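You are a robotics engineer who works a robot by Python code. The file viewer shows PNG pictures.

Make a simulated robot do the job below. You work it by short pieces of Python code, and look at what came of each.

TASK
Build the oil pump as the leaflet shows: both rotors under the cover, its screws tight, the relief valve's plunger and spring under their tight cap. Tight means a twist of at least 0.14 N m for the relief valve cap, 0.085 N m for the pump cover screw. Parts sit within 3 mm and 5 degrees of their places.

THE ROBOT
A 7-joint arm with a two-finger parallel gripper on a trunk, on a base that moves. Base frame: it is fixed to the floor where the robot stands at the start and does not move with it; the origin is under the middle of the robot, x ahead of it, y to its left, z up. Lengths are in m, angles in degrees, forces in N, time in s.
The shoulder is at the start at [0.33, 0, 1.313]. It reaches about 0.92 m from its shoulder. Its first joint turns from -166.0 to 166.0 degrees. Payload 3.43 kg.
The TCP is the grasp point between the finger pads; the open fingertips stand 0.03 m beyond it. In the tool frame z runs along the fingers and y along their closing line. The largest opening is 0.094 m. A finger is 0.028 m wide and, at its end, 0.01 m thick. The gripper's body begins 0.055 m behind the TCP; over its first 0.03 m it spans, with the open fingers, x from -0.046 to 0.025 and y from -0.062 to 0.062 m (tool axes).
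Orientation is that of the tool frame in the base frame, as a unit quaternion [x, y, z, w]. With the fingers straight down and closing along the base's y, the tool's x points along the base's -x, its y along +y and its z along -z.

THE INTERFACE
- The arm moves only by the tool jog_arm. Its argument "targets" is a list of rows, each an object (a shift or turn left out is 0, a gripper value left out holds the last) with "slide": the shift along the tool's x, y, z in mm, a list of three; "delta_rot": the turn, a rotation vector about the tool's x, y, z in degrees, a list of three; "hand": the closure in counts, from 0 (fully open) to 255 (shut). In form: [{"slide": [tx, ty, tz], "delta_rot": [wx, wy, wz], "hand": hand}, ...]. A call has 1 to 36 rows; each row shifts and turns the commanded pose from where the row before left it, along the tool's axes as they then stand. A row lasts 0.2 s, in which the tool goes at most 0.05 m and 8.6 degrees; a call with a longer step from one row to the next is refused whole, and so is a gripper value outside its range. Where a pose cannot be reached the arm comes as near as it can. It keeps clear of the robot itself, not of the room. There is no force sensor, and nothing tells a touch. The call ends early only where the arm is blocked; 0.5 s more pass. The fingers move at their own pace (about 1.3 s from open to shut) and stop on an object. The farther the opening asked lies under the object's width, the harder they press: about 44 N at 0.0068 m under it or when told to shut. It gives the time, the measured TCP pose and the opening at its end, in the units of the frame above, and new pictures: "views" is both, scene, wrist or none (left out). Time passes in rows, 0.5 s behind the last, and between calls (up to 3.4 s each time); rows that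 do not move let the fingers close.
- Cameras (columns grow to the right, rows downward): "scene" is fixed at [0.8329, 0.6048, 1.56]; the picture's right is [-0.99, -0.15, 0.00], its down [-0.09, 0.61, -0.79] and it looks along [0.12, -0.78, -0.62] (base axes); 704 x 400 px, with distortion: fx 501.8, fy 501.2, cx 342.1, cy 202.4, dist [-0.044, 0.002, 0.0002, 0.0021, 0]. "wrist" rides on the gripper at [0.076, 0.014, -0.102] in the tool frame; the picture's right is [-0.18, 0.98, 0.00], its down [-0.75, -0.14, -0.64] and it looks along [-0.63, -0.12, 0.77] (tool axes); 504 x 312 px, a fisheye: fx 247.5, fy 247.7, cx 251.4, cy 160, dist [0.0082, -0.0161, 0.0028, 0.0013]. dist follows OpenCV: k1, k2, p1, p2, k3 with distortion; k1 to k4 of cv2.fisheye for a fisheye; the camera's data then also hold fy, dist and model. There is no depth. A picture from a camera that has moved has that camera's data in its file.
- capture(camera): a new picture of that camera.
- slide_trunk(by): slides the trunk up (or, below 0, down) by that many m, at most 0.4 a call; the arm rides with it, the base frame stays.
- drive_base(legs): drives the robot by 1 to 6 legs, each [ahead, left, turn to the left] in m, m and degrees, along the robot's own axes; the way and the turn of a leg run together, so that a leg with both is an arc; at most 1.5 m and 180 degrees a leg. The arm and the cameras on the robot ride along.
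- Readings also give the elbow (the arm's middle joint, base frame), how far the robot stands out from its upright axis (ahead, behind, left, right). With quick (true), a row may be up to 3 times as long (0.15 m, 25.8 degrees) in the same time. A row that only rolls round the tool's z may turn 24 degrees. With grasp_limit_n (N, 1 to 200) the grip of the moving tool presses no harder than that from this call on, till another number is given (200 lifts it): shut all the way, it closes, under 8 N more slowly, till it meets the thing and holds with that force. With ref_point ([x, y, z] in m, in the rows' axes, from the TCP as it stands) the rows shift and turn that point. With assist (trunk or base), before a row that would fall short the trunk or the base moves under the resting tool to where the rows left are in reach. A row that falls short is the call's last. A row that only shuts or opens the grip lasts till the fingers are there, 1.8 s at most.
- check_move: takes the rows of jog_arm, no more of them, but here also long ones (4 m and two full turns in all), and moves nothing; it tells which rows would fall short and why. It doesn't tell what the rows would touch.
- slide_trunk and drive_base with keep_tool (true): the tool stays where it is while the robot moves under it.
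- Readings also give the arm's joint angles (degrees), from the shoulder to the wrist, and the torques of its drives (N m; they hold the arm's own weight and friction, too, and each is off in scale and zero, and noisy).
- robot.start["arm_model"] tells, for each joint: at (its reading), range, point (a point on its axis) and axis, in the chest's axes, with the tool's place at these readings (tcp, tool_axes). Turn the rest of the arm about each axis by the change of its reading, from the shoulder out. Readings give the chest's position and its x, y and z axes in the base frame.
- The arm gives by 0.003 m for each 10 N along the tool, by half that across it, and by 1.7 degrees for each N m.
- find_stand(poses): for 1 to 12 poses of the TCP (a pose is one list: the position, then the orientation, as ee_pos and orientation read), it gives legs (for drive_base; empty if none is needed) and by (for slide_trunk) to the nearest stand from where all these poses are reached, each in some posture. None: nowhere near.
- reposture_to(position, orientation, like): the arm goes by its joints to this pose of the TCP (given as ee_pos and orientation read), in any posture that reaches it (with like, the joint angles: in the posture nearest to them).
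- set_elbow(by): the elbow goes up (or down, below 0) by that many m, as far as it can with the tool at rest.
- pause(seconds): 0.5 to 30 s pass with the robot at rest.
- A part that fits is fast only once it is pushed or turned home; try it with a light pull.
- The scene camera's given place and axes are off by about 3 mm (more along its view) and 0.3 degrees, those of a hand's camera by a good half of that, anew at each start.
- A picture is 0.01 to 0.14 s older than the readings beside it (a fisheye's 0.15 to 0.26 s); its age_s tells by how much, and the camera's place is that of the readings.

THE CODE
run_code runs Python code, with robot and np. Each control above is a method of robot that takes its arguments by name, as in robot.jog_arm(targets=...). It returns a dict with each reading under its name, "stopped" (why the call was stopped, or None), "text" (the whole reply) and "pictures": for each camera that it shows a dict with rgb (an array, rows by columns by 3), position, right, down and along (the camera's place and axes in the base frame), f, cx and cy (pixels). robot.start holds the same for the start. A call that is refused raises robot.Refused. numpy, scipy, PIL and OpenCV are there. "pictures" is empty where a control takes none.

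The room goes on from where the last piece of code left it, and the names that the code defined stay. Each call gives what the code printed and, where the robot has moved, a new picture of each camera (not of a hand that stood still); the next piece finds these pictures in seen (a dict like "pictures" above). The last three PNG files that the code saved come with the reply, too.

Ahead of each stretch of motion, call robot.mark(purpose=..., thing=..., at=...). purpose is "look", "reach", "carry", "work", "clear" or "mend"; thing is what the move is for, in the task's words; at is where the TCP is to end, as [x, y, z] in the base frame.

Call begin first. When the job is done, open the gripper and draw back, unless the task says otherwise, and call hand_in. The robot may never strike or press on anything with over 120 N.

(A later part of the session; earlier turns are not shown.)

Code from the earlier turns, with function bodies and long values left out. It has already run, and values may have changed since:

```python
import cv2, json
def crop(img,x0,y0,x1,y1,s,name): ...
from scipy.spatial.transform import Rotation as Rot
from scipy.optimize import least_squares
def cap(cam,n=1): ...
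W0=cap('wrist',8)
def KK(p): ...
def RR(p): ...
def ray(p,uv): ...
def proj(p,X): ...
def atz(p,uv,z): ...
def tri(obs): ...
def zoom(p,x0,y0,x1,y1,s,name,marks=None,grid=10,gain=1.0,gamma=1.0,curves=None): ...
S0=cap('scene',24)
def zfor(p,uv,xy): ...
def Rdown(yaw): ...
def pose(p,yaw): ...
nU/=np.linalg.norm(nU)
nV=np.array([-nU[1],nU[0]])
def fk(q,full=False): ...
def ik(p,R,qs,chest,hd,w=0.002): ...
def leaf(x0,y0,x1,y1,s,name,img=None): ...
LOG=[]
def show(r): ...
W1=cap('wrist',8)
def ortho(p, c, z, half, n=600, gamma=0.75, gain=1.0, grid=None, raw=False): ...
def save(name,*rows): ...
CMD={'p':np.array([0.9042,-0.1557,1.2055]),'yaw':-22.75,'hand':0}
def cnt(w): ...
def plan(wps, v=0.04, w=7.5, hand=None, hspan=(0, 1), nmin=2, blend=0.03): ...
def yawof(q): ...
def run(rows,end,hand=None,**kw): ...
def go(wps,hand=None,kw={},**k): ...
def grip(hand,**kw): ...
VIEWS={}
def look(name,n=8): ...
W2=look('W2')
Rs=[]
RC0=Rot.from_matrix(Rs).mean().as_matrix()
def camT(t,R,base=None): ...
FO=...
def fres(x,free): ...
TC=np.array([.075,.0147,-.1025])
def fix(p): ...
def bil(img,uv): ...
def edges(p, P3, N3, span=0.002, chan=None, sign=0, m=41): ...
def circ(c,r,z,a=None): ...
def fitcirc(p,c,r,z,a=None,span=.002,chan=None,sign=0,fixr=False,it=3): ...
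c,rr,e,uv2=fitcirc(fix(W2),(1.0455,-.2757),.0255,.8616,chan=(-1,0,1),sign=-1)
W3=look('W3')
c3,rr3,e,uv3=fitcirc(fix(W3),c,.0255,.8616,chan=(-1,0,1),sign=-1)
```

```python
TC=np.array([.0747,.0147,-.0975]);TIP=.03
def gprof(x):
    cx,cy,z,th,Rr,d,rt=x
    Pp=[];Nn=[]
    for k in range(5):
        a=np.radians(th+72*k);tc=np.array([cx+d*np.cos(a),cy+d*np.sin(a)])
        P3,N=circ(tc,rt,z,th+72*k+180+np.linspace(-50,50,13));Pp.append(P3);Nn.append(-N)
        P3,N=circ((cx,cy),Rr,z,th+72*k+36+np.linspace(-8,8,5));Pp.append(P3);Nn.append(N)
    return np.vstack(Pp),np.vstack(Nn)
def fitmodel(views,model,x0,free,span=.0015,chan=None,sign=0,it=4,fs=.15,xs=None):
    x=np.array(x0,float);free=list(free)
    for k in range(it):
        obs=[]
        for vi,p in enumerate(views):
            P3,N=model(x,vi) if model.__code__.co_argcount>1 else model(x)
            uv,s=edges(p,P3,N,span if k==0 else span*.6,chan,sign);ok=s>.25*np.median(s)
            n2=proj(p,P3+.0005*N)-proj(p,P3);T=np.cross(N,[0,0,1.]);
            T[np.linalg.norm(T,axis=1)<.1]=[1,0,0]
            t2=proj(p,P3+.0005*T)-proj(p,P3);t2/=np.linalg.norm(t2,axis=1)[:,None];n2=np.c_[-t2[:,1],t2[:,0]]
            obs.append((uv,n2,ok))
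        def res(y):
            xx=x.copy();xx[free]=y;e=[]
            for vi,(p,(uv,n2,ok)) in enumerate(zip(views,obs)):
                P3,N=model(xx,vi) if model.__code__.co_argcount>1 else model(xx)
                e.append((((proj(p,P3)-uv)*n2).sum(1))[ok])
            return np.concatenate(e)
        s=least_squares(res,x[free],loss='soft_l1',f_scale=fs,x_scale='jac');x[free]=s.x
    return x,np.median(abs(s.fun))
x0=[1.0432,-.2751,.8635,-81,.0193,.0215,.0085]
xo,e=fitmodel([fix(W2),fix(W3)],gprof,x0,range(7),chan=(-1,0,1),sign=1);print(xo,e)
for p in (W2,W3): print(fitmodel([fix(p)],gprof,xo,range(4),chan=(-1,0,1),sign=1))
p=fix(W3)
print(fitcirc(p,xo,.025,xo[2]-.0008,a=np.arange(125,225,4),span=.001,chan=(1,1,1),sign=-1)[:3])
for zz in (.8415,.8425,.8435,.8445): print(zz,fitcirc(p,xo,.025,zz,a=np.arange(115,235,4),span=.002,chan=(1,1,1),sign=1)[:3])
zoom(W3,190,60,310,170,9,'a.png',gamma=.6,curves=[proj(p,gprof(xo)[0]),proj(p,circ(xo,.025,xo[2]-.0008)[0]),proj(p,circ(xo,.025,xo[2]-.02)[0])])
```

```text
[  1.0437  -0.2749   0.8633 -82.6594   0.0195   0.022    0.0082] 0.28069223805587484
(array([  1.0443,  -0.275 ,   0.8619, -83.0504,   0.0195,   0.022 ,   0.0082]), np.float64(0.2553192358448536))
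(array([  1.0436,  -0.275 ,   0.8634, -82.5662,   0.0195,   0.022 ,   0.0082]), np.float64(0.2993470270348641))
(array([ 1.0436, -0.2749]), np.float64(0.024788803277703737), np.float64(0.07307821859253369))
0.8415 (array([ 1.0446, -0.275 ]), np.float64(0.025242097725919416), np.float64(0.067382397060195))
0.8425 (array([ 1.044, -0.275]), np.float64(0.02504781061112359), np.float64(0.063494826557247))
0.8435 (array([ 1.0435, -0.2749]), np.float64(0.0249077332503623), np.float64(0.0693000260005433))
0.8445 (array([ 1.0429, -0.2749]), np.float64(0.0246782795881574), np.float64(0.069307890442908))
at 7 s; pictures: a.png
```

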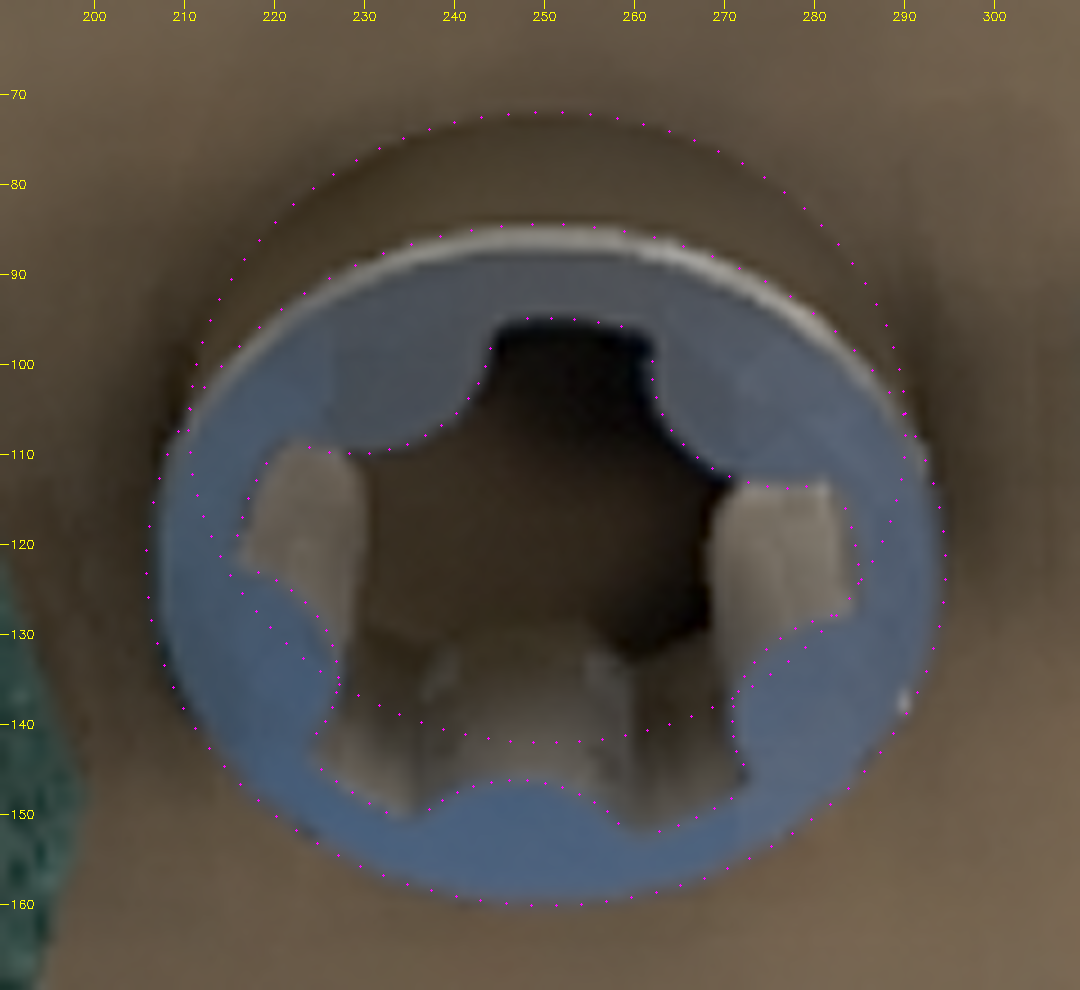

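```python
go([([1.0437,-.2749,0.8872],5)],v=.02)
grip(255)
W4=look('W4')
xo4,e=fitmodel([fix(W4)],gprof,xo,[0,1,3],chan=(-1,0,1),sign=1);print(xo4,e)
print(fitmodel([fix(W4)],gprof,xo,[0,1,2,3],chan=(-1,0,1),sign=1))
zoom(W4,160,50,340,200,7,'a.png',gamma=.6,curves=[proj(fix(W4),gprof(xo4)[0])])
```

```text
t 7.9 stopped None cmd [ 1.0437 -0.2749  0.8872] 5.0 err mm [ 0.1 -0.6  2. ] yaw 5.04 tilt [ 0.01 -0.23] w 0.074 
   q [-52.8, 65.7, 95.6, 81.6, -66.7, -81.3, -59.5] tq [-0.47, 20.03, -7.73, 2.35, -0.86, -0.08, 0.01] chest [0.5709, -0.1291, 1.3124]
t 9.2 stopped None cmd [ 1.0437 -0.2749  0.8872] 5.0 err mm [ 0.2 -0.5  1.6] yaw 5.04 tilt [ 0.01 -0.23] w 0.0513 
   q [-52.8, 65.6, 95.6, 81.5, -66.7, -81.3, -59.5] tq [0.14, 19.75, -7.92, 2.21, -0.81, 0.11, 0.08] chest [0.5708, -0.1291, 1.3124]
W4 cam in cmd tool [  75.11   15.81 -104.1 ] along [-0.6289 -0.1216  0.768 ] right [-0.1831  0.9831  0.0057]
[  1.043   -0.2744   0.8633 -83.2516   0.0195   0.022    0.0082] 0.3472549536816696
(array([  1.0435,  -0.2745,   0.8624, -83.2166,   0.0195,   0.022 ,   0.0082]), np.float64(0.3240829165981576))
at 9 s; pictures: scene, wrist, a.png
```

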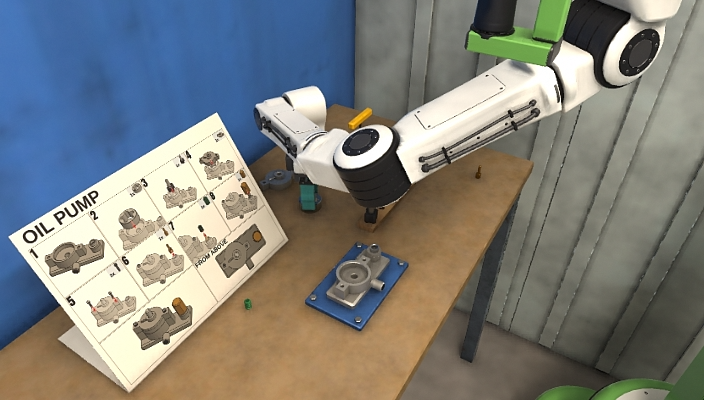

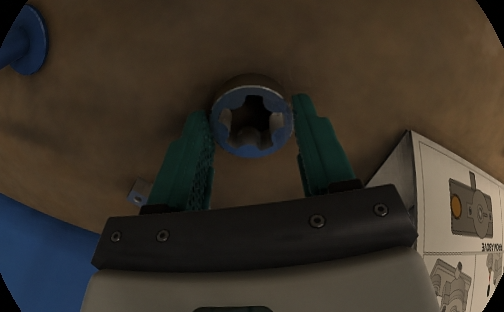

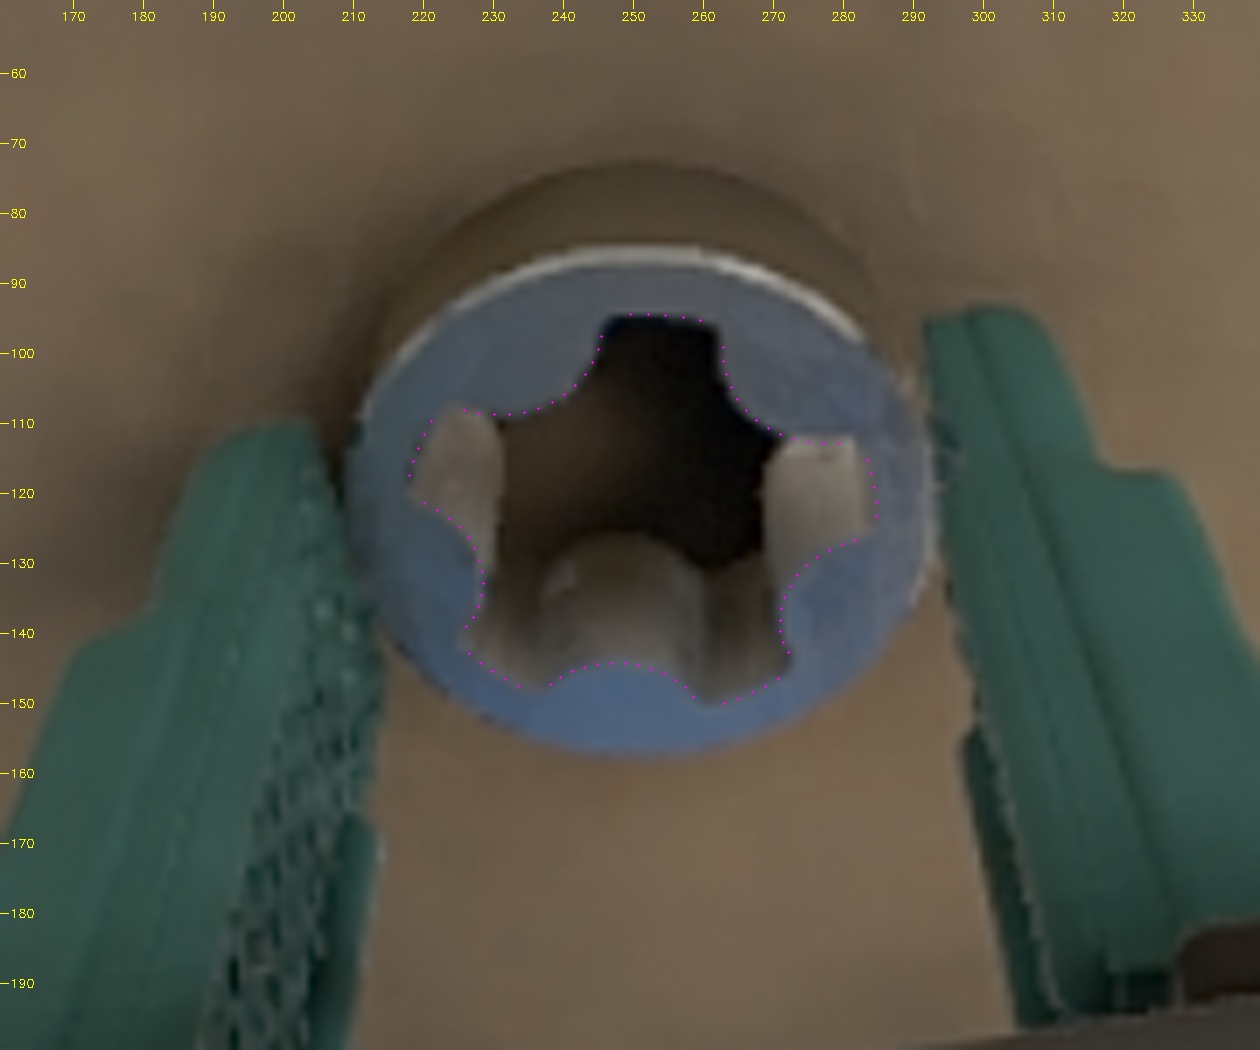

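```python
cT=camT(TC,RC0)
for w,uv in FO+[(.0513,[(203.7,109.8),(214.7,145),(291.4,95),(294.8,133)])]: print(w,np.round(atz(cT,uv,.03)[:,:2]*1000,1).tolist())
PC=np.array([.9118,-.0335])
h=PC+.028*nU-.012*nV
robot.mark(purpose='carry',thing='outer rotor',at=[.9118,-.0335,.925])
go([([1.0437,-.2749,0.975],5),([h[0],h[1],.995],-25.5)],blend=.05)
W5=look('W5');S5=cap('scene',8)
zoom(W5,130,0,390,180,5,'a.png',gamma=.7)
```

```text
0.0939 [[13.1, -46.8], [-13.0, -46.8], [13.0, 47.0], [-14.2, 46.7]]
0.074 [[12.9, -36.7], [-13.3, -36.8], [12.9, 37.1], [-13.7, 36.6]]
0.0513 [[12.8, -25.5], [-13.3, -25.9], [12.9, 26.0], [-13.4, 25.6]]
t 11.6 stopped None cmd [ 0.933  -0.0554  0.995 ] -25.5 err mm [0.9 0.3 0.9] yaw -25.54 tilt [0.03 0.11] w 0.0513 
   q [-93.1, 79.2, 100.2, 115.0, -75.6, -85.6, -20.7] tq [0.8, 17.68, -8.21, 0.95, -1.0, -0.07, 0.05] chest [0.571, -0.1291, 1.3126]
W5 cam in cmd tool [  76.35   13.97 -104.  ] along [-0.6307 -0.1162  0.7674] right [-0.1851  0.9827 -0.0032]
at 12 s; pictures: scene, wrist, a.png
```

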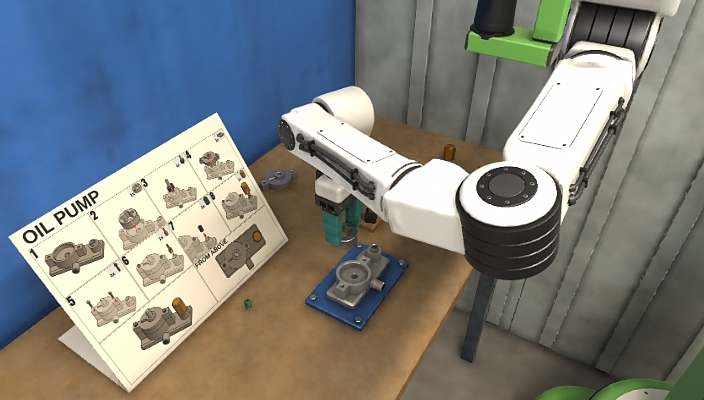

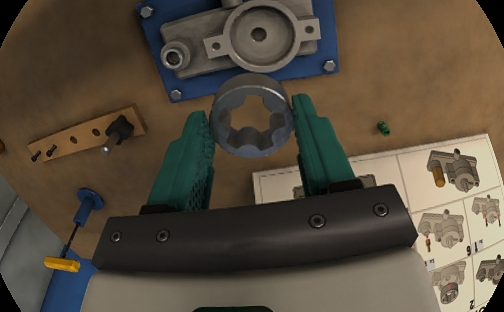

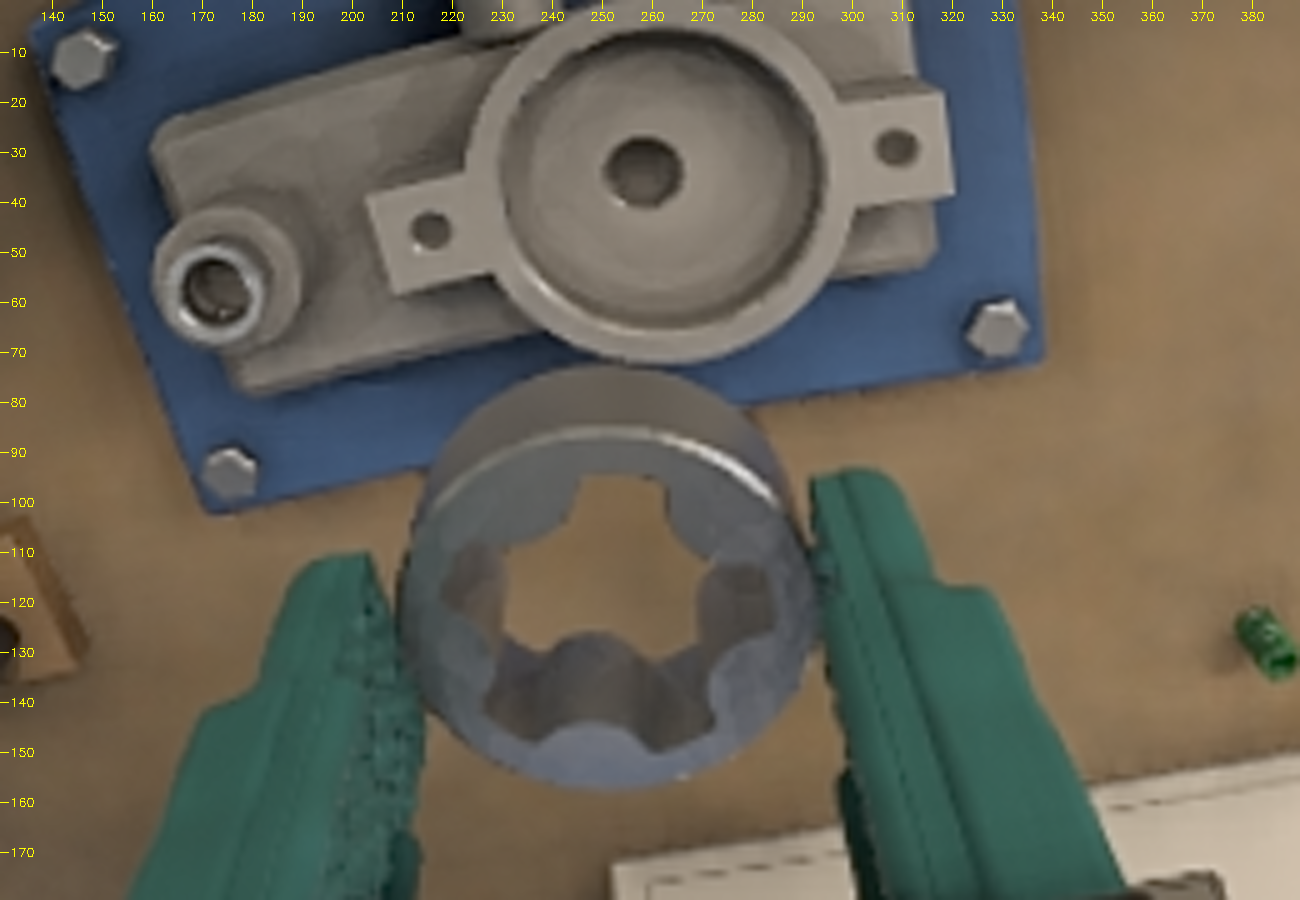

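```python
p=fix(W5)
for k,(a,b) in {'valve':((373.9,246.3),(172.6,57.8)),'holeR':((363.8,259.2),(215.6,45.6)),'holeL':((341.8,285.6),(309,29)),'shaft':((353.7,275.8),(258.3,34)),'boltBL':((312.7,296.3),(329,65.2)),'boltBR':((358.8,243.8),(175.4,94.2)),'boltFR':((400.7,261.8),(146,11.8))}.items():
    print(k,*tri([(S0,a),(p,b)]))
zr=.893
cs=[]
for nm,c,r0,z,a in [('pocket',PC,.0262,zr,None),('outer',PC,.0315,zr,np.r_[np.arange(-85,45,3)]),('hL',atz(p,(309,29),zr),.0035,zr,None),('hR',atz(p,(215.6,45.6),zr),.0035,zr,None),('shaft',atz(p,(258.3,34),.881),.0065,.881,None),('valve',atz(p,(172.6,57.8),.897),.006,.897,None)]:
    c,r_,e,uv=fitcirc(p,c,r0,z,a,span=.0018);print(nm,c,r_,e);cs.append(uv)
zoom(W5,150,0,330,90,8,'a.png',gamma=.8,curves=cs)
save('b.png',ortho(p,(.905,-.05),zr,.075,n=1200,gamma=.9))
xo5,e=fitmodel([p],gprof,np.r_[CMD['p']-[0,0,.0242],-113.6,xo[4:]],[0,1,2,3]);print(xo5,e,Rdown(CMD['yaw']).inv().apply(xo5[:3]-CMD['p']))
```

```text
valve [ 0.8784 -0.0881  0.9112] [array([0.73, 0.04]), array([1.26, 1.19])]
holeR [ 0.8935 -0.0585  0.9035] [array([0.9 , 0.18]), array([1.33, 1.7 ])]
holeL [0.9247 0.0073 0.8974] [array([0.8 , 0.31]), array([0.87, 1.71])]
shaft [ 0.9081 -0.0287  0.8877] [array([0.86, 0.25]), array([1.06, 1.66])]
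boltBL [0.9776 0.0089 0.8604] [array([1.11, 0.69]), array([0.76, 2.26])]
boltBR [ 0.91   -0.1287  0.8747] [array([1.45, 0.46]), array([1.7 , 2.49])]
boltFR [ 0.8275 -0.0937  0.8723] [array([-0.28,  0.09]), array([-0.54, -0.24])]
pocket [ 0.9119 -0.0316] 0.02591406529211431 0.5358423172567295
outer [ 0.9034 -0.03  ] 0.03729964876318499 0.23215474641567757
hL [0.9244 0.0078] 0.0033563847267060938 0.12663325038539203
hR [ 0.8931 -0.0609] 0.003247138877003312 0.1090066068550593
shaft [ 0.9077 -0.0291] 0.006388026896944959 0.14862691097090874
valve [ 0.8777 -0.0945] 0.006174861872174255 0.19478744751701094
[   0.9327   -0.0548    0.9707 -113.1715    0.0195    0.022     0.0082] 0.24704136930137185 [0.0005 0.0004 0.0243]
at 12 s; pictures: a.png, b.png
```

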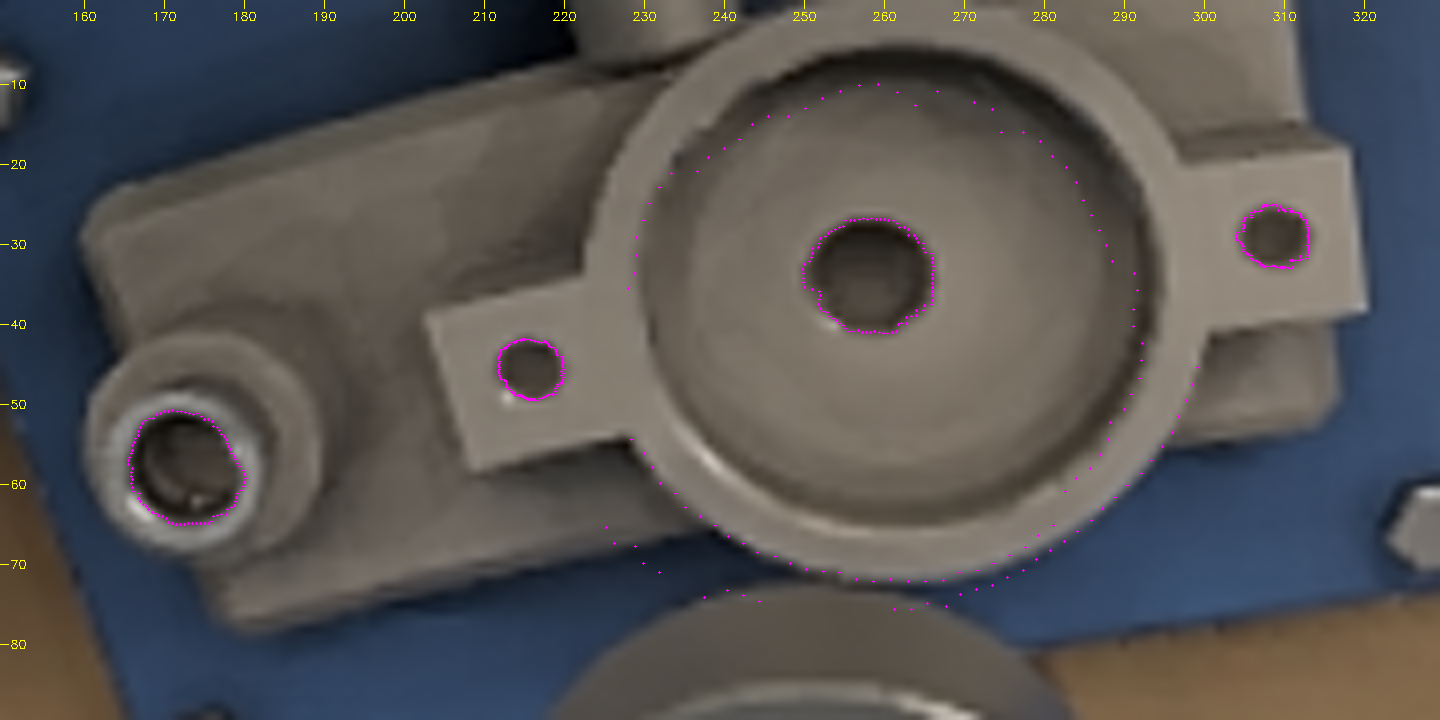

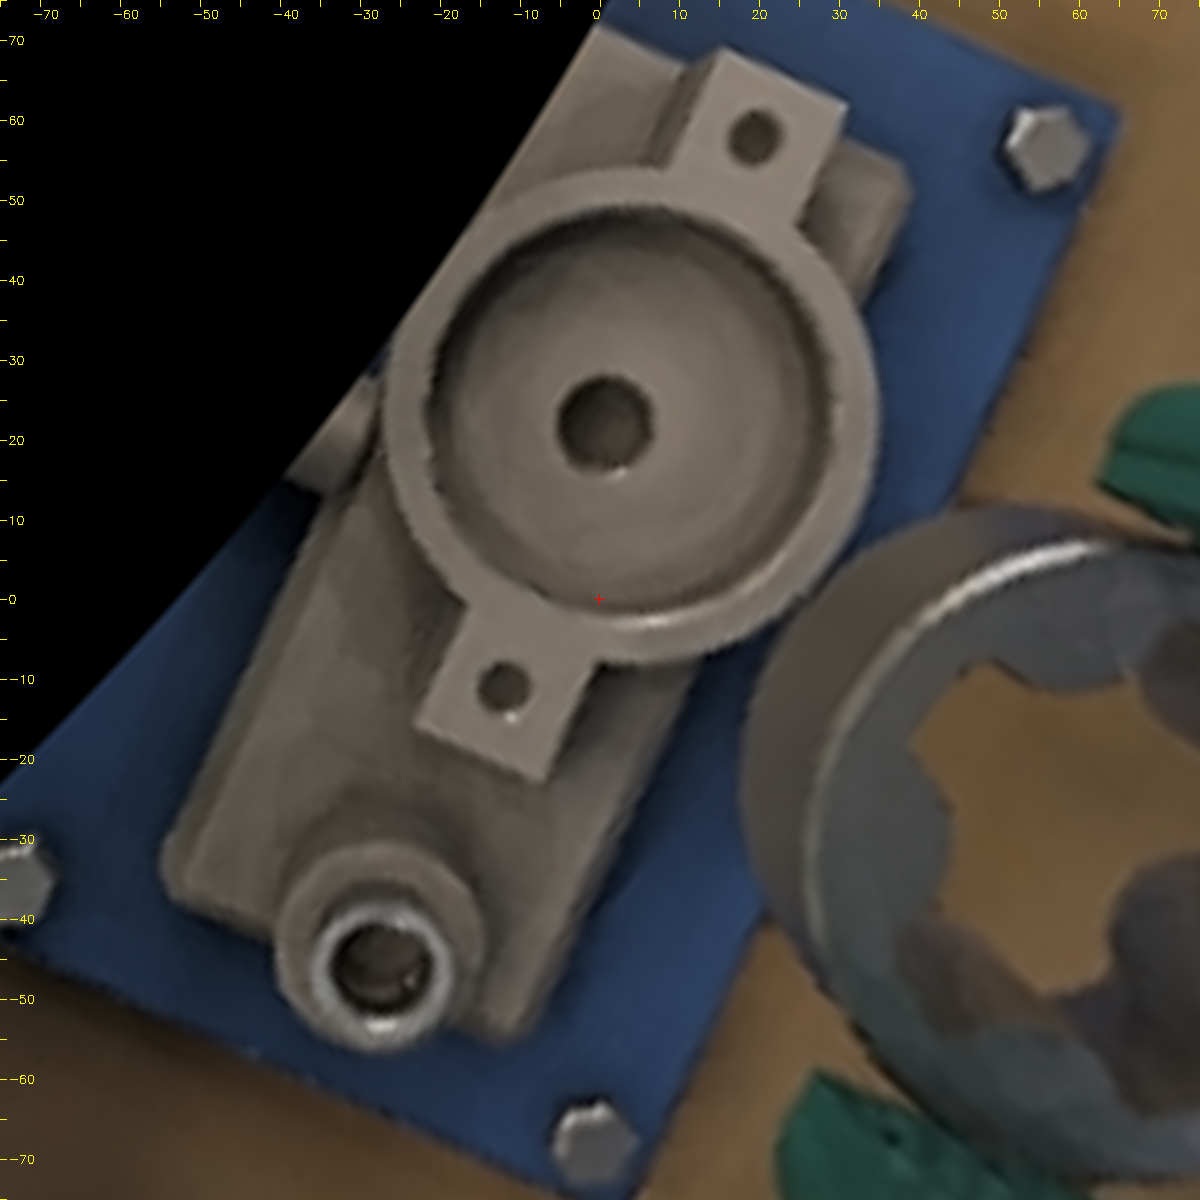

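```python
W5b=look('W5b');print(W5['age_s'],W5b['age_s'],W5['position'],W5b['position'])
p=fix(W5b)
for nm,c,r0,z,a in [('hL',(.9244,.0078),.0035,zr,None),('hR',(.8931,-.0609),.0035,zr,None)]:
    c,r_,e,uv=fitcirc(p,c,r0,z,a,span=.0018);print(nm,c,r_,e)
print(abs(W5b['f32']-W5['f32']).mean())
save('a.png',zoom(W5,150,0,330,90,6,None),zoom(W5b,150,0,330,90,6,None))
```

```text
W5b cam in cmd tool [  76.35   13.97 -104.  ] along [-0.6307 -0.1162  0.7674] right [-0.1851  0.9827 -0.0032]
0.233 0.233 [ 0.8701 -0.0099  1.099 ] [ 0.8701 -0.0099  1.099 ]
hL [0.9244 0.0078] 0.0033481203657492508 0.13595647300639363
hR [ 0.893  -0.0609] 0.0032501117242782858 0.10547730361431173
0.3374581870675621
at 12 s; pictures: a.png
```

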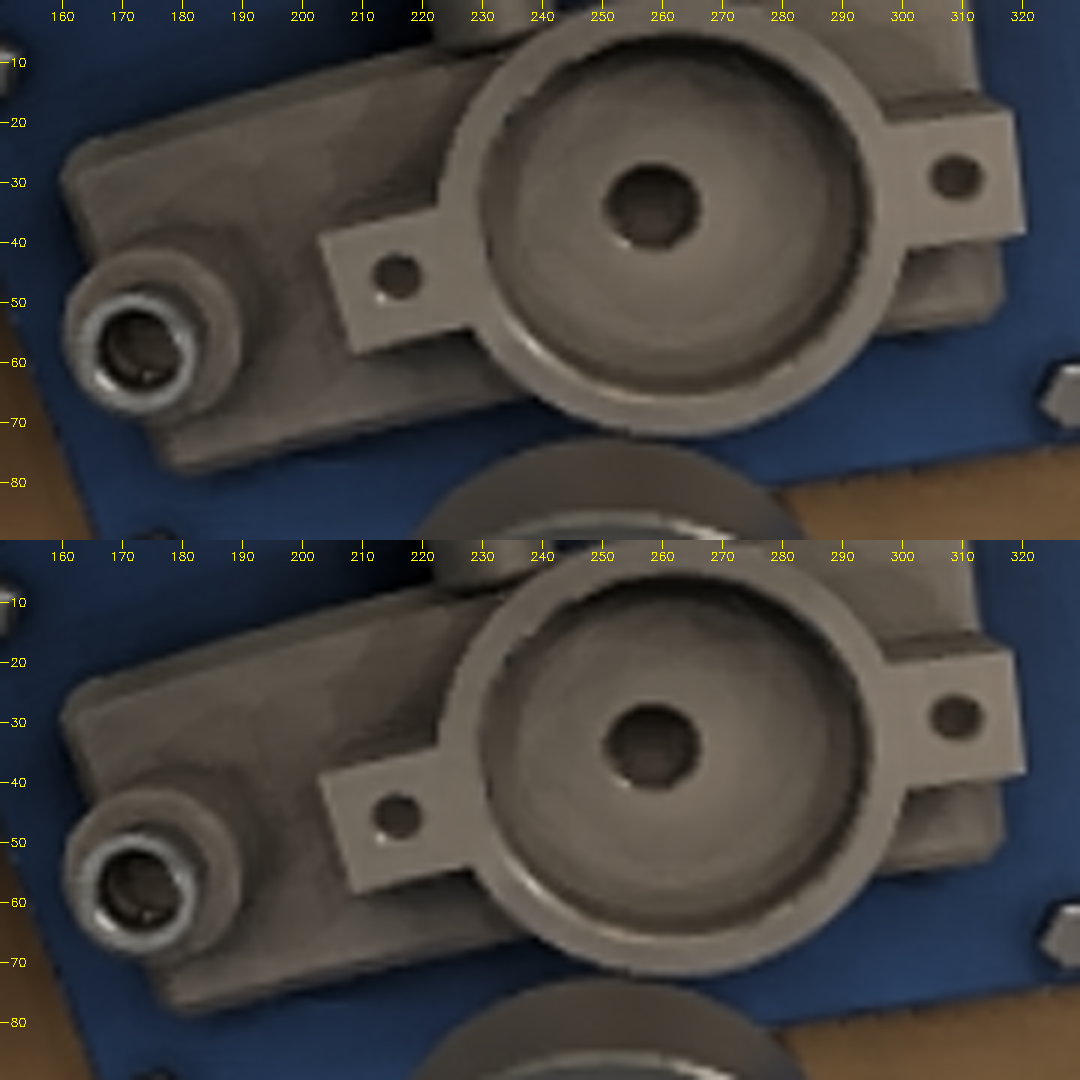

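```python
def rest(s=.5):
    r=robot.pause(seconds=s);r['cmd']=dict(CMD);LOG.append(r)
    z=Rot.from_quat(r['orientation']).as_matrix()[:,2]
    print('rest t',r['clock'],'err mm',np.round((np.array(r['ee_pos'])-CMD['p'])*1000,1),'yaw',round(yawof(r['orientation']),2),'tilt',np.round(np.degrees(z[:2]),2),'w',r['grip_width'],'tq',r['joint torques'])
    return r
rest()
W5b=look('W5b');print(W5b['age_s'])
p=fix(W5b)
save('a.png',zoom(W5,150,0,330,90,6,None),zoom(W5b,150,0,330,90,6,None))
```

```text
rest t 12.1 err mm [1.3 0.2 1. ] yaw -25.54 tilt [0.16 0.2 ] w 0.0513 tq [-0.34, 18.04, -8.71, 1.54, -1.08, -0.05, 0.1]
W5b cam in cmd tool [  75.95   13.83 -104.2 ] along [-0.6304 -0.1149  0.7677] right [-0.1836  0.9829 -0.0036]
0.244
at 12 s; pictures: scene, wrist, a.png
```

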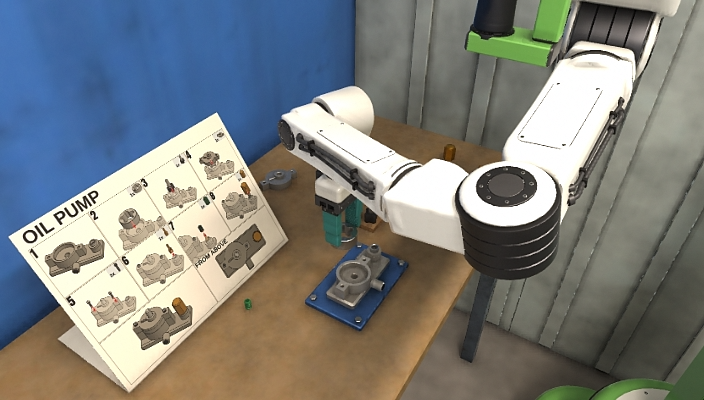

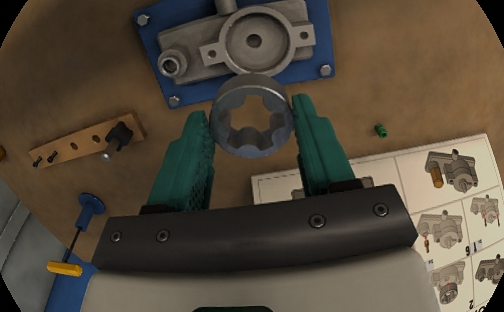

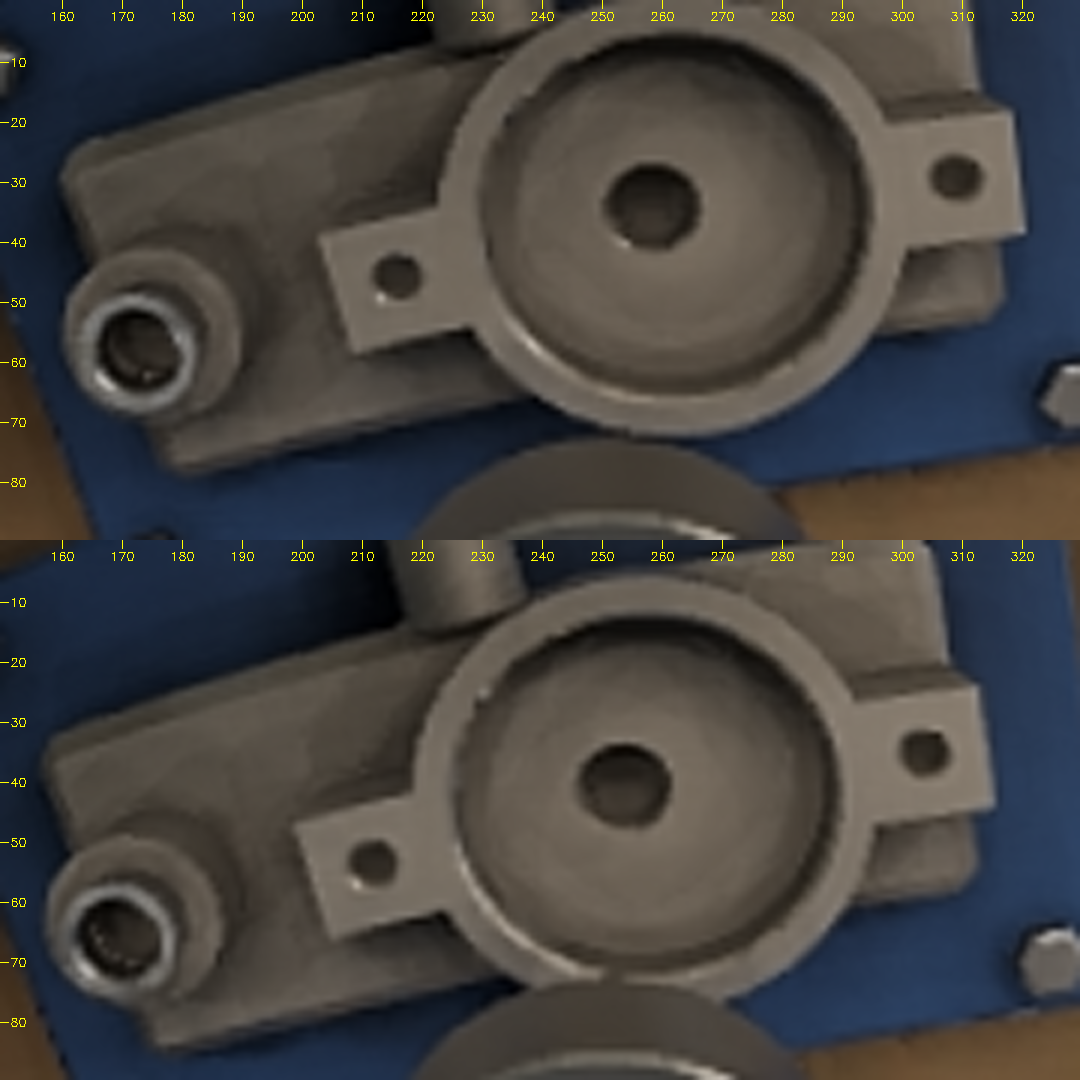

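```python
p=fix(W5b)
for k,(a,b) in {'valve':((373.9,246.3),(169.6,65.5)),'holeR':((363.8,259.2),(211.7,53.3)),'holeL':((341.8,285.6),(303.8,35)),'shaft':((353.7,275.8),(253.7,40.6)),'boltBL':((312.7,296.3),(324.7,70))}.items():
    print(k,*tri([(S0,a),(p,b)]))
cs=[]
for nm,c,r0,z,a in [('hL',atz(p,(303.8,35),zr),.0035,zr,None),('hR',atz(p,(211.7,53.3),zr),.0035,zr,None),('shaft',atz(p,(253.7,40.6),.881),.0065,.881,None),('valve',atz(p,(169.6,65.5),.897),.006,.897,None)]:
    c,r_,e,uv=fitcirc(p,c,r0,z,a,span=.0018);print(nm,c,r_,e);cs.append(uv)
save('b.png',ortho(p,(.912,-.033),zr,.05,n=1200,gamma=.9))
q=fix(W4)
save('a.png',ortho(q,(1.0437,-.2749),.8633,.032,n=900,gamma=.6))
```

```text
valve [ 0.8805 -0.0994  0.9005] [array([0.02, 0.  ]), array([0.03, 0.03])]
holeR [ 0.8959 -0.0672  0.895 ] [array([0.06, 0.01]), array([0.08, 0.11])]
holeL [0.9269 0.0017 0.8916] [array([0.07, 0.03]), array([0.08, 0.15])]
shaft [ 0.9104 -0.0358  0.8805] [array([0.1 , 0.03]), array([0.11, 0.18])]
boltBL [0.9804 0.0032 0.8549] [array([0.3, 0.2]), array([0.2 , 0.61])]
hL [0.9264 0.0016] 0.0033419591269228622 0.11423518119428622
hR [ 0.8961 -0.0678] 0.003293196951938253 0.0970989946350385
shaft [ 0.9101 -0.0357] 0.006432526198752249 0.15824124400350786
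valve [ 0.8808 -0.1016] 0.006258825961268606 0.18581697983387951
at 12 s; pictures: b.png, a.png
```

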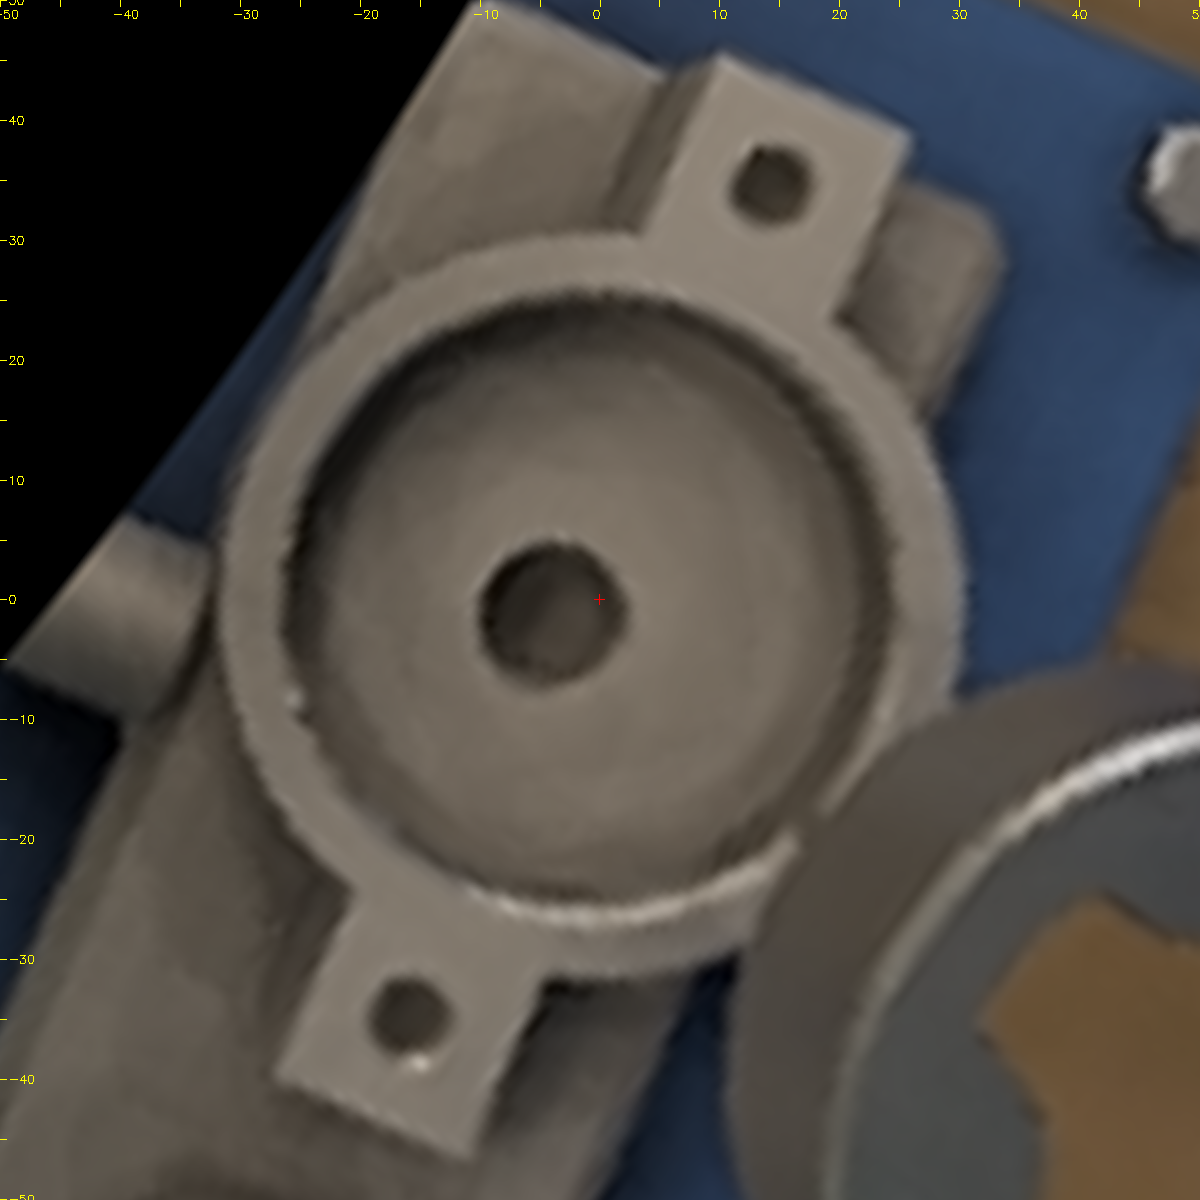

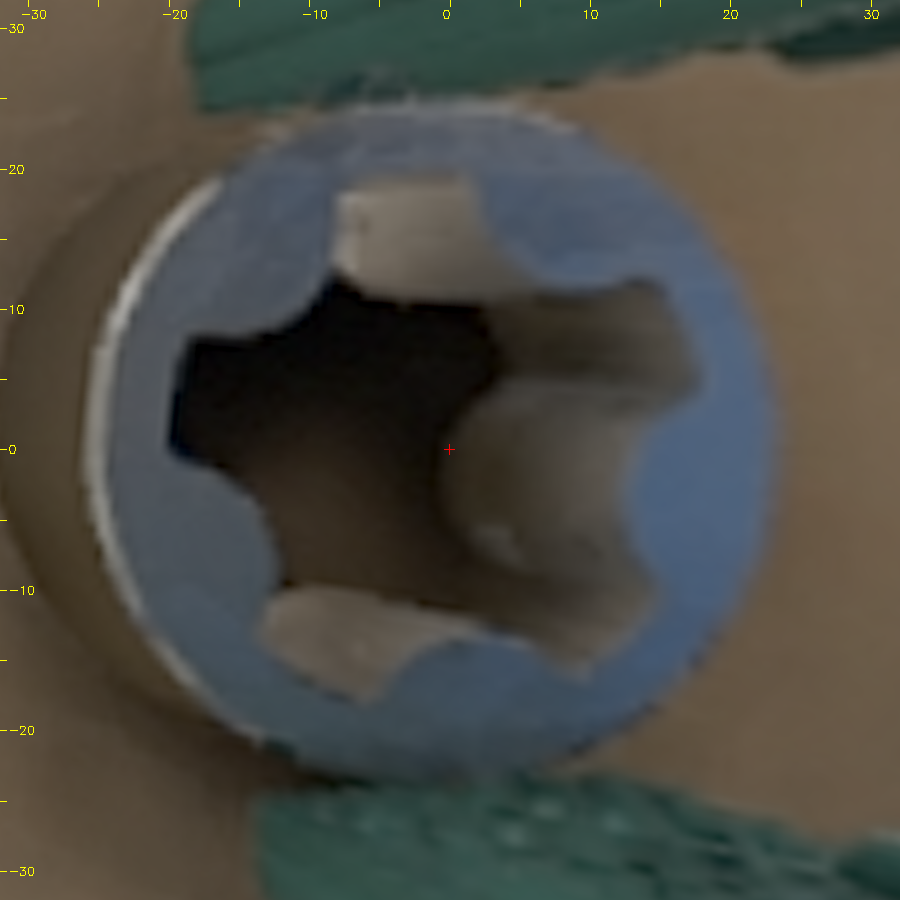

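```python
from scipy.ndimage import gaussian_filter
def tex(p,c,z,half,n):
    im=ortho(p,c,z,half,n=n,raw=True);g=np.log(np.maximum(im.sum(2),1))
    return g,im
ims=[]
for p in (fix(W4),fix(W5b),fix(W2),S0,fix(W1),fix(W0)):
    g,im=tex(p,(1.0,-.24),.840,.25,500);h=gaussian_filter(g,1)-gaussian_filter(g,8)
    ims.append(np.clip(128+h*2500,0,255).astype(np.uint8))
save('a.png',ims[:3],ims[3:])
```

```text
at 12 s; pictures: a.png
```

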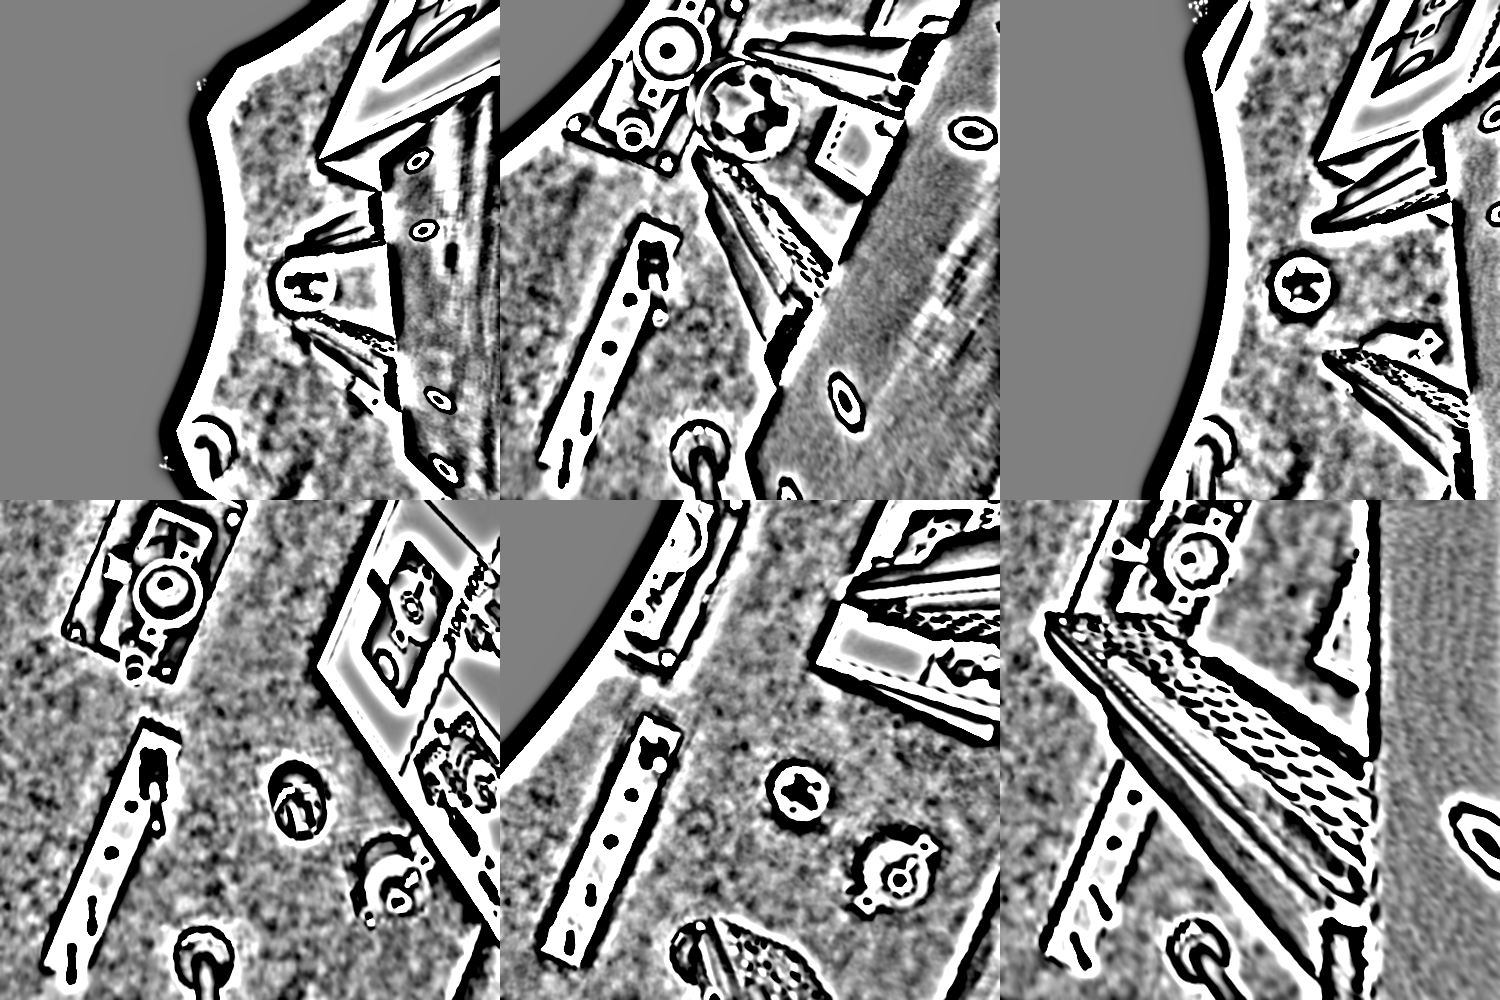

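```python
from scipy.ndimage import binary_erosion,binary_dilation,uniform_filter,shift as ndshift
GX=np.arange(.5,1.4,.001);GY=np.arange(-.7,.4,.001)
GXX,GYY=np.meshgrid(GX,GY)
def tmask(p):
    im=gaussian_filter(p['f32'],(.7,.7,0))+1;rg=im[...,0]/im[...,1];bg=im[...,2]/im[...,1]
    cand=(rg>1.1)&(rg<1.5)&(bg<.87)&(bg>.5)
    m0,m1=np.median(rg[cand]),np.median(bg[cand])
    m=(abs(rg-m0)<.085)&(abs(bg-m1)<.075)&(im.sum(2)>70)
    g=np.log(im.sum(2));gm=np.hypot(*np.gradient(g));m&=gm<.035
    m[:2]=m[-2:]=0;m[:,:2]=m[:,-2:]=0
    return binary_erosion(m,iterations=3)
def tabtex(p,z):
    X=np.c_[GXX.ravel(),GYY.ravel(),np.full(GXX.size,z)]
    if p['model']!='fisheye':
        c=(X-p['position'])@RR(p);x=c[:,0]/c[:,2];y=c[:,1]/c[:,2];r2=x*x+y*y;k=p['dist'];f=1+k[0]*r2+k[1]*r2*r2
        uv=np.c_[p['f']*(x*f+2*k[2]*x*y+k[3]*(r2+2*x*x))+p['cx'],p['fy']*(y*f+k[2]*(r2+2*y*y)+2*k[3]*x*y)+p['cy']]
    else: uv=proj(p,X)
    uv=uv.astype(np.float32).reshape(*GXX.shape,2)
    if 'mask' not in p: p['mask']=tmask(p)
    m=cv2.remap(p['mask'].astype(np.float32),uv[...,0].copy(),uv[...,1].copy(),cv2.INTER_LINEAR)>.99
    d=np.linalg.norm(X-p['position'],axis=1).reshape(GXX.shape);h=p['position'][2]-z
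    m&=(d*d/h/p['f']<.0045)&(h/d>.42)
    U=GXX*nU[0]+GYY*nU[1];V=GXX*nV[0]+GYY*nV[1]
    m&=(U>.69)&(U<1.28)&(V>-.29)&~((abs(U-.925)<.028)&(V>-.11)&(V<.165))&~((U>1.04)&(V>.26))
    g=bil(np.log(p['f32'].sum(2)+1),uv);mf=m.astype(np.float32)
    G=lambda a,s:cv2.GaussianBlur(a,(0,0),s)
    hp=G(g*mf,1.6)/(G(mf,1.6)+1e-6)-G(g*mf,5)/(G(mf,5)+1e-6)
    m=G(mf,3)>.9
    return (hp*m).astype(np.float32),m
def match(A,B,S=10,hw=18,st=18,thr=.6):
    (a,ma),(b,mb)=A,B;both=uniform_filter((ma&mb).astype(np.float32),2*hw+1);out=[]
    for i in range(hw+S,len(GY)-hw-S-1,st):
        for j in range(hw+S,len(GX)-hw-S-1,st):
            if both[i,j]<.7: continue
            t=a[i-hw:i+hw+1,j-hw:j+hw+1];tm=ma[i-hw:i+hw+1,j-hw:j+hw+1].astype(np.float32)
            s=b[i-hw-S:i+hw+S+1,j-hw-S:j+hw+S+1];sm=mb[i-hw-S:i+hw+S+1,j-hw-S:j+hw+S+1].astype(np.float32)
            C=lambda x,y:cv2.matchTemplate(x,y,cv2.TM_CCORR)
            n=C(s,t)/np.sqrt(np.maximum(C(s*s,tm)*C(sm,t*t),1e-20))
            k,l=np.unravel_index(np.argmax(n),n.shape)
            if n[k,l]<thr or min(k,l)==0 or max(k,l)==2*S: continue
            w=n[k-1:k+2,l-1:l+2];gx=(w[1,2]-w[1,0])/2;gy=(w[2,1]-w[0,1])/2
            Hh=np.array([[w[1,2]-2*w[1,1]+w[1,0],(w[2,2]+w[0,0]-w[0,2]-w[2,0])/4],[0,w[2,1]-2*w[1,1]+w[0,1]]]);Hh[1,0]=Hh[0,1]
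            d=-np.linalg.solve(Hh,[gx,gy])
            if abs(d).max()>1: continue
            out.append([GX[j],GY[i],GX[j]+(l-S+d[0])*.001,GY[i]+(k-S+d[1])*.001,n[k,l]])
    return np.array(out).reshape(-1,5)
def camray(p,X): return (X-p['position'])@RR(p)
def setpose(p,t,R):
    q=dict(p);q['position']=np.array(t);q['right'],q['down'],q['along']=R.T;return q
CAM={'S0':S0};CAM.update({k:fix(VIEWS[k]) for k in VIEWS})
import time,itertools
ZT=.838
t0=time.time();TX={k:tabtex(p,ZT) for k,p in CAM.items()}
M={}
for a,b in itertools.combinations(CAM,2):
    m=match(TX[a],TX[b],S=12);M[a,b]=m
    if len(m): print(a,b,len(m),np.round(np.median(m[:,2:4]-m[:,:2],0)*1000,1),np.round(np.median(m[:,4]),2))
print(time.time()-t0)
```

```text
S0 W0 264 [-1.5  4.2] 0.92
S0 W1 212 [-0.1  0.7] 0.89
S0 W2 45 [ 1.5 -0.1] 0.75
S0 W3 28 [1.7 4.1] 0.7
S0 W4 28 [1.  2.8] 0.7
S0 W5 94 [-2.1  3.1] 0.92
S0 W5b 188 [-1.3  4.1] 0.89
W0 W1 92 [ 3.7 -2.6] 0.82
W0 W2 6 [ 5.9 -5.4] 0.67
W0 W3 3 [ 7.5 -2.9] 0.67
W0 W4 2 [ 5.8 -2.9] 0.69
W0 W5 126 [-1.1  6.9] 0.84
W0 W5b 124 [ 1.4 -1.4] 0.84
W1 W2 81 [2.4 0.2] 0.8
W1 W3 47 [3.  2.4] 0.76
W1 W4 58 [2.2 1.7] 0.73
W1 W5 120 [-2.6  5.9] 0.93
W1 W5b 162 [-2.5  0.5] 0.91
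W2 W3 89 [ 0.6 -1.3] 0.82
W2 W4 91 [-0.2 -0.2] 0.83
W2 W5 3 [-5.9 10.1] 0.64
W2 W5b 5 [-4.1  4.6] 0.75
W3 W4 104 [-0.7  0.4] 0.87
W3 W5b 3 [-3.9 -0.5] 0.85
W4 W5 1 [-11.5   6.8] 0.81
W4 W5b 3 [-3.7 -1.7] 0.83
W5 W5b 200 [ 0.7 -6.2] 0.94
9.075382232666016
at 12 s; pictures: none, as the robot has not moved
```

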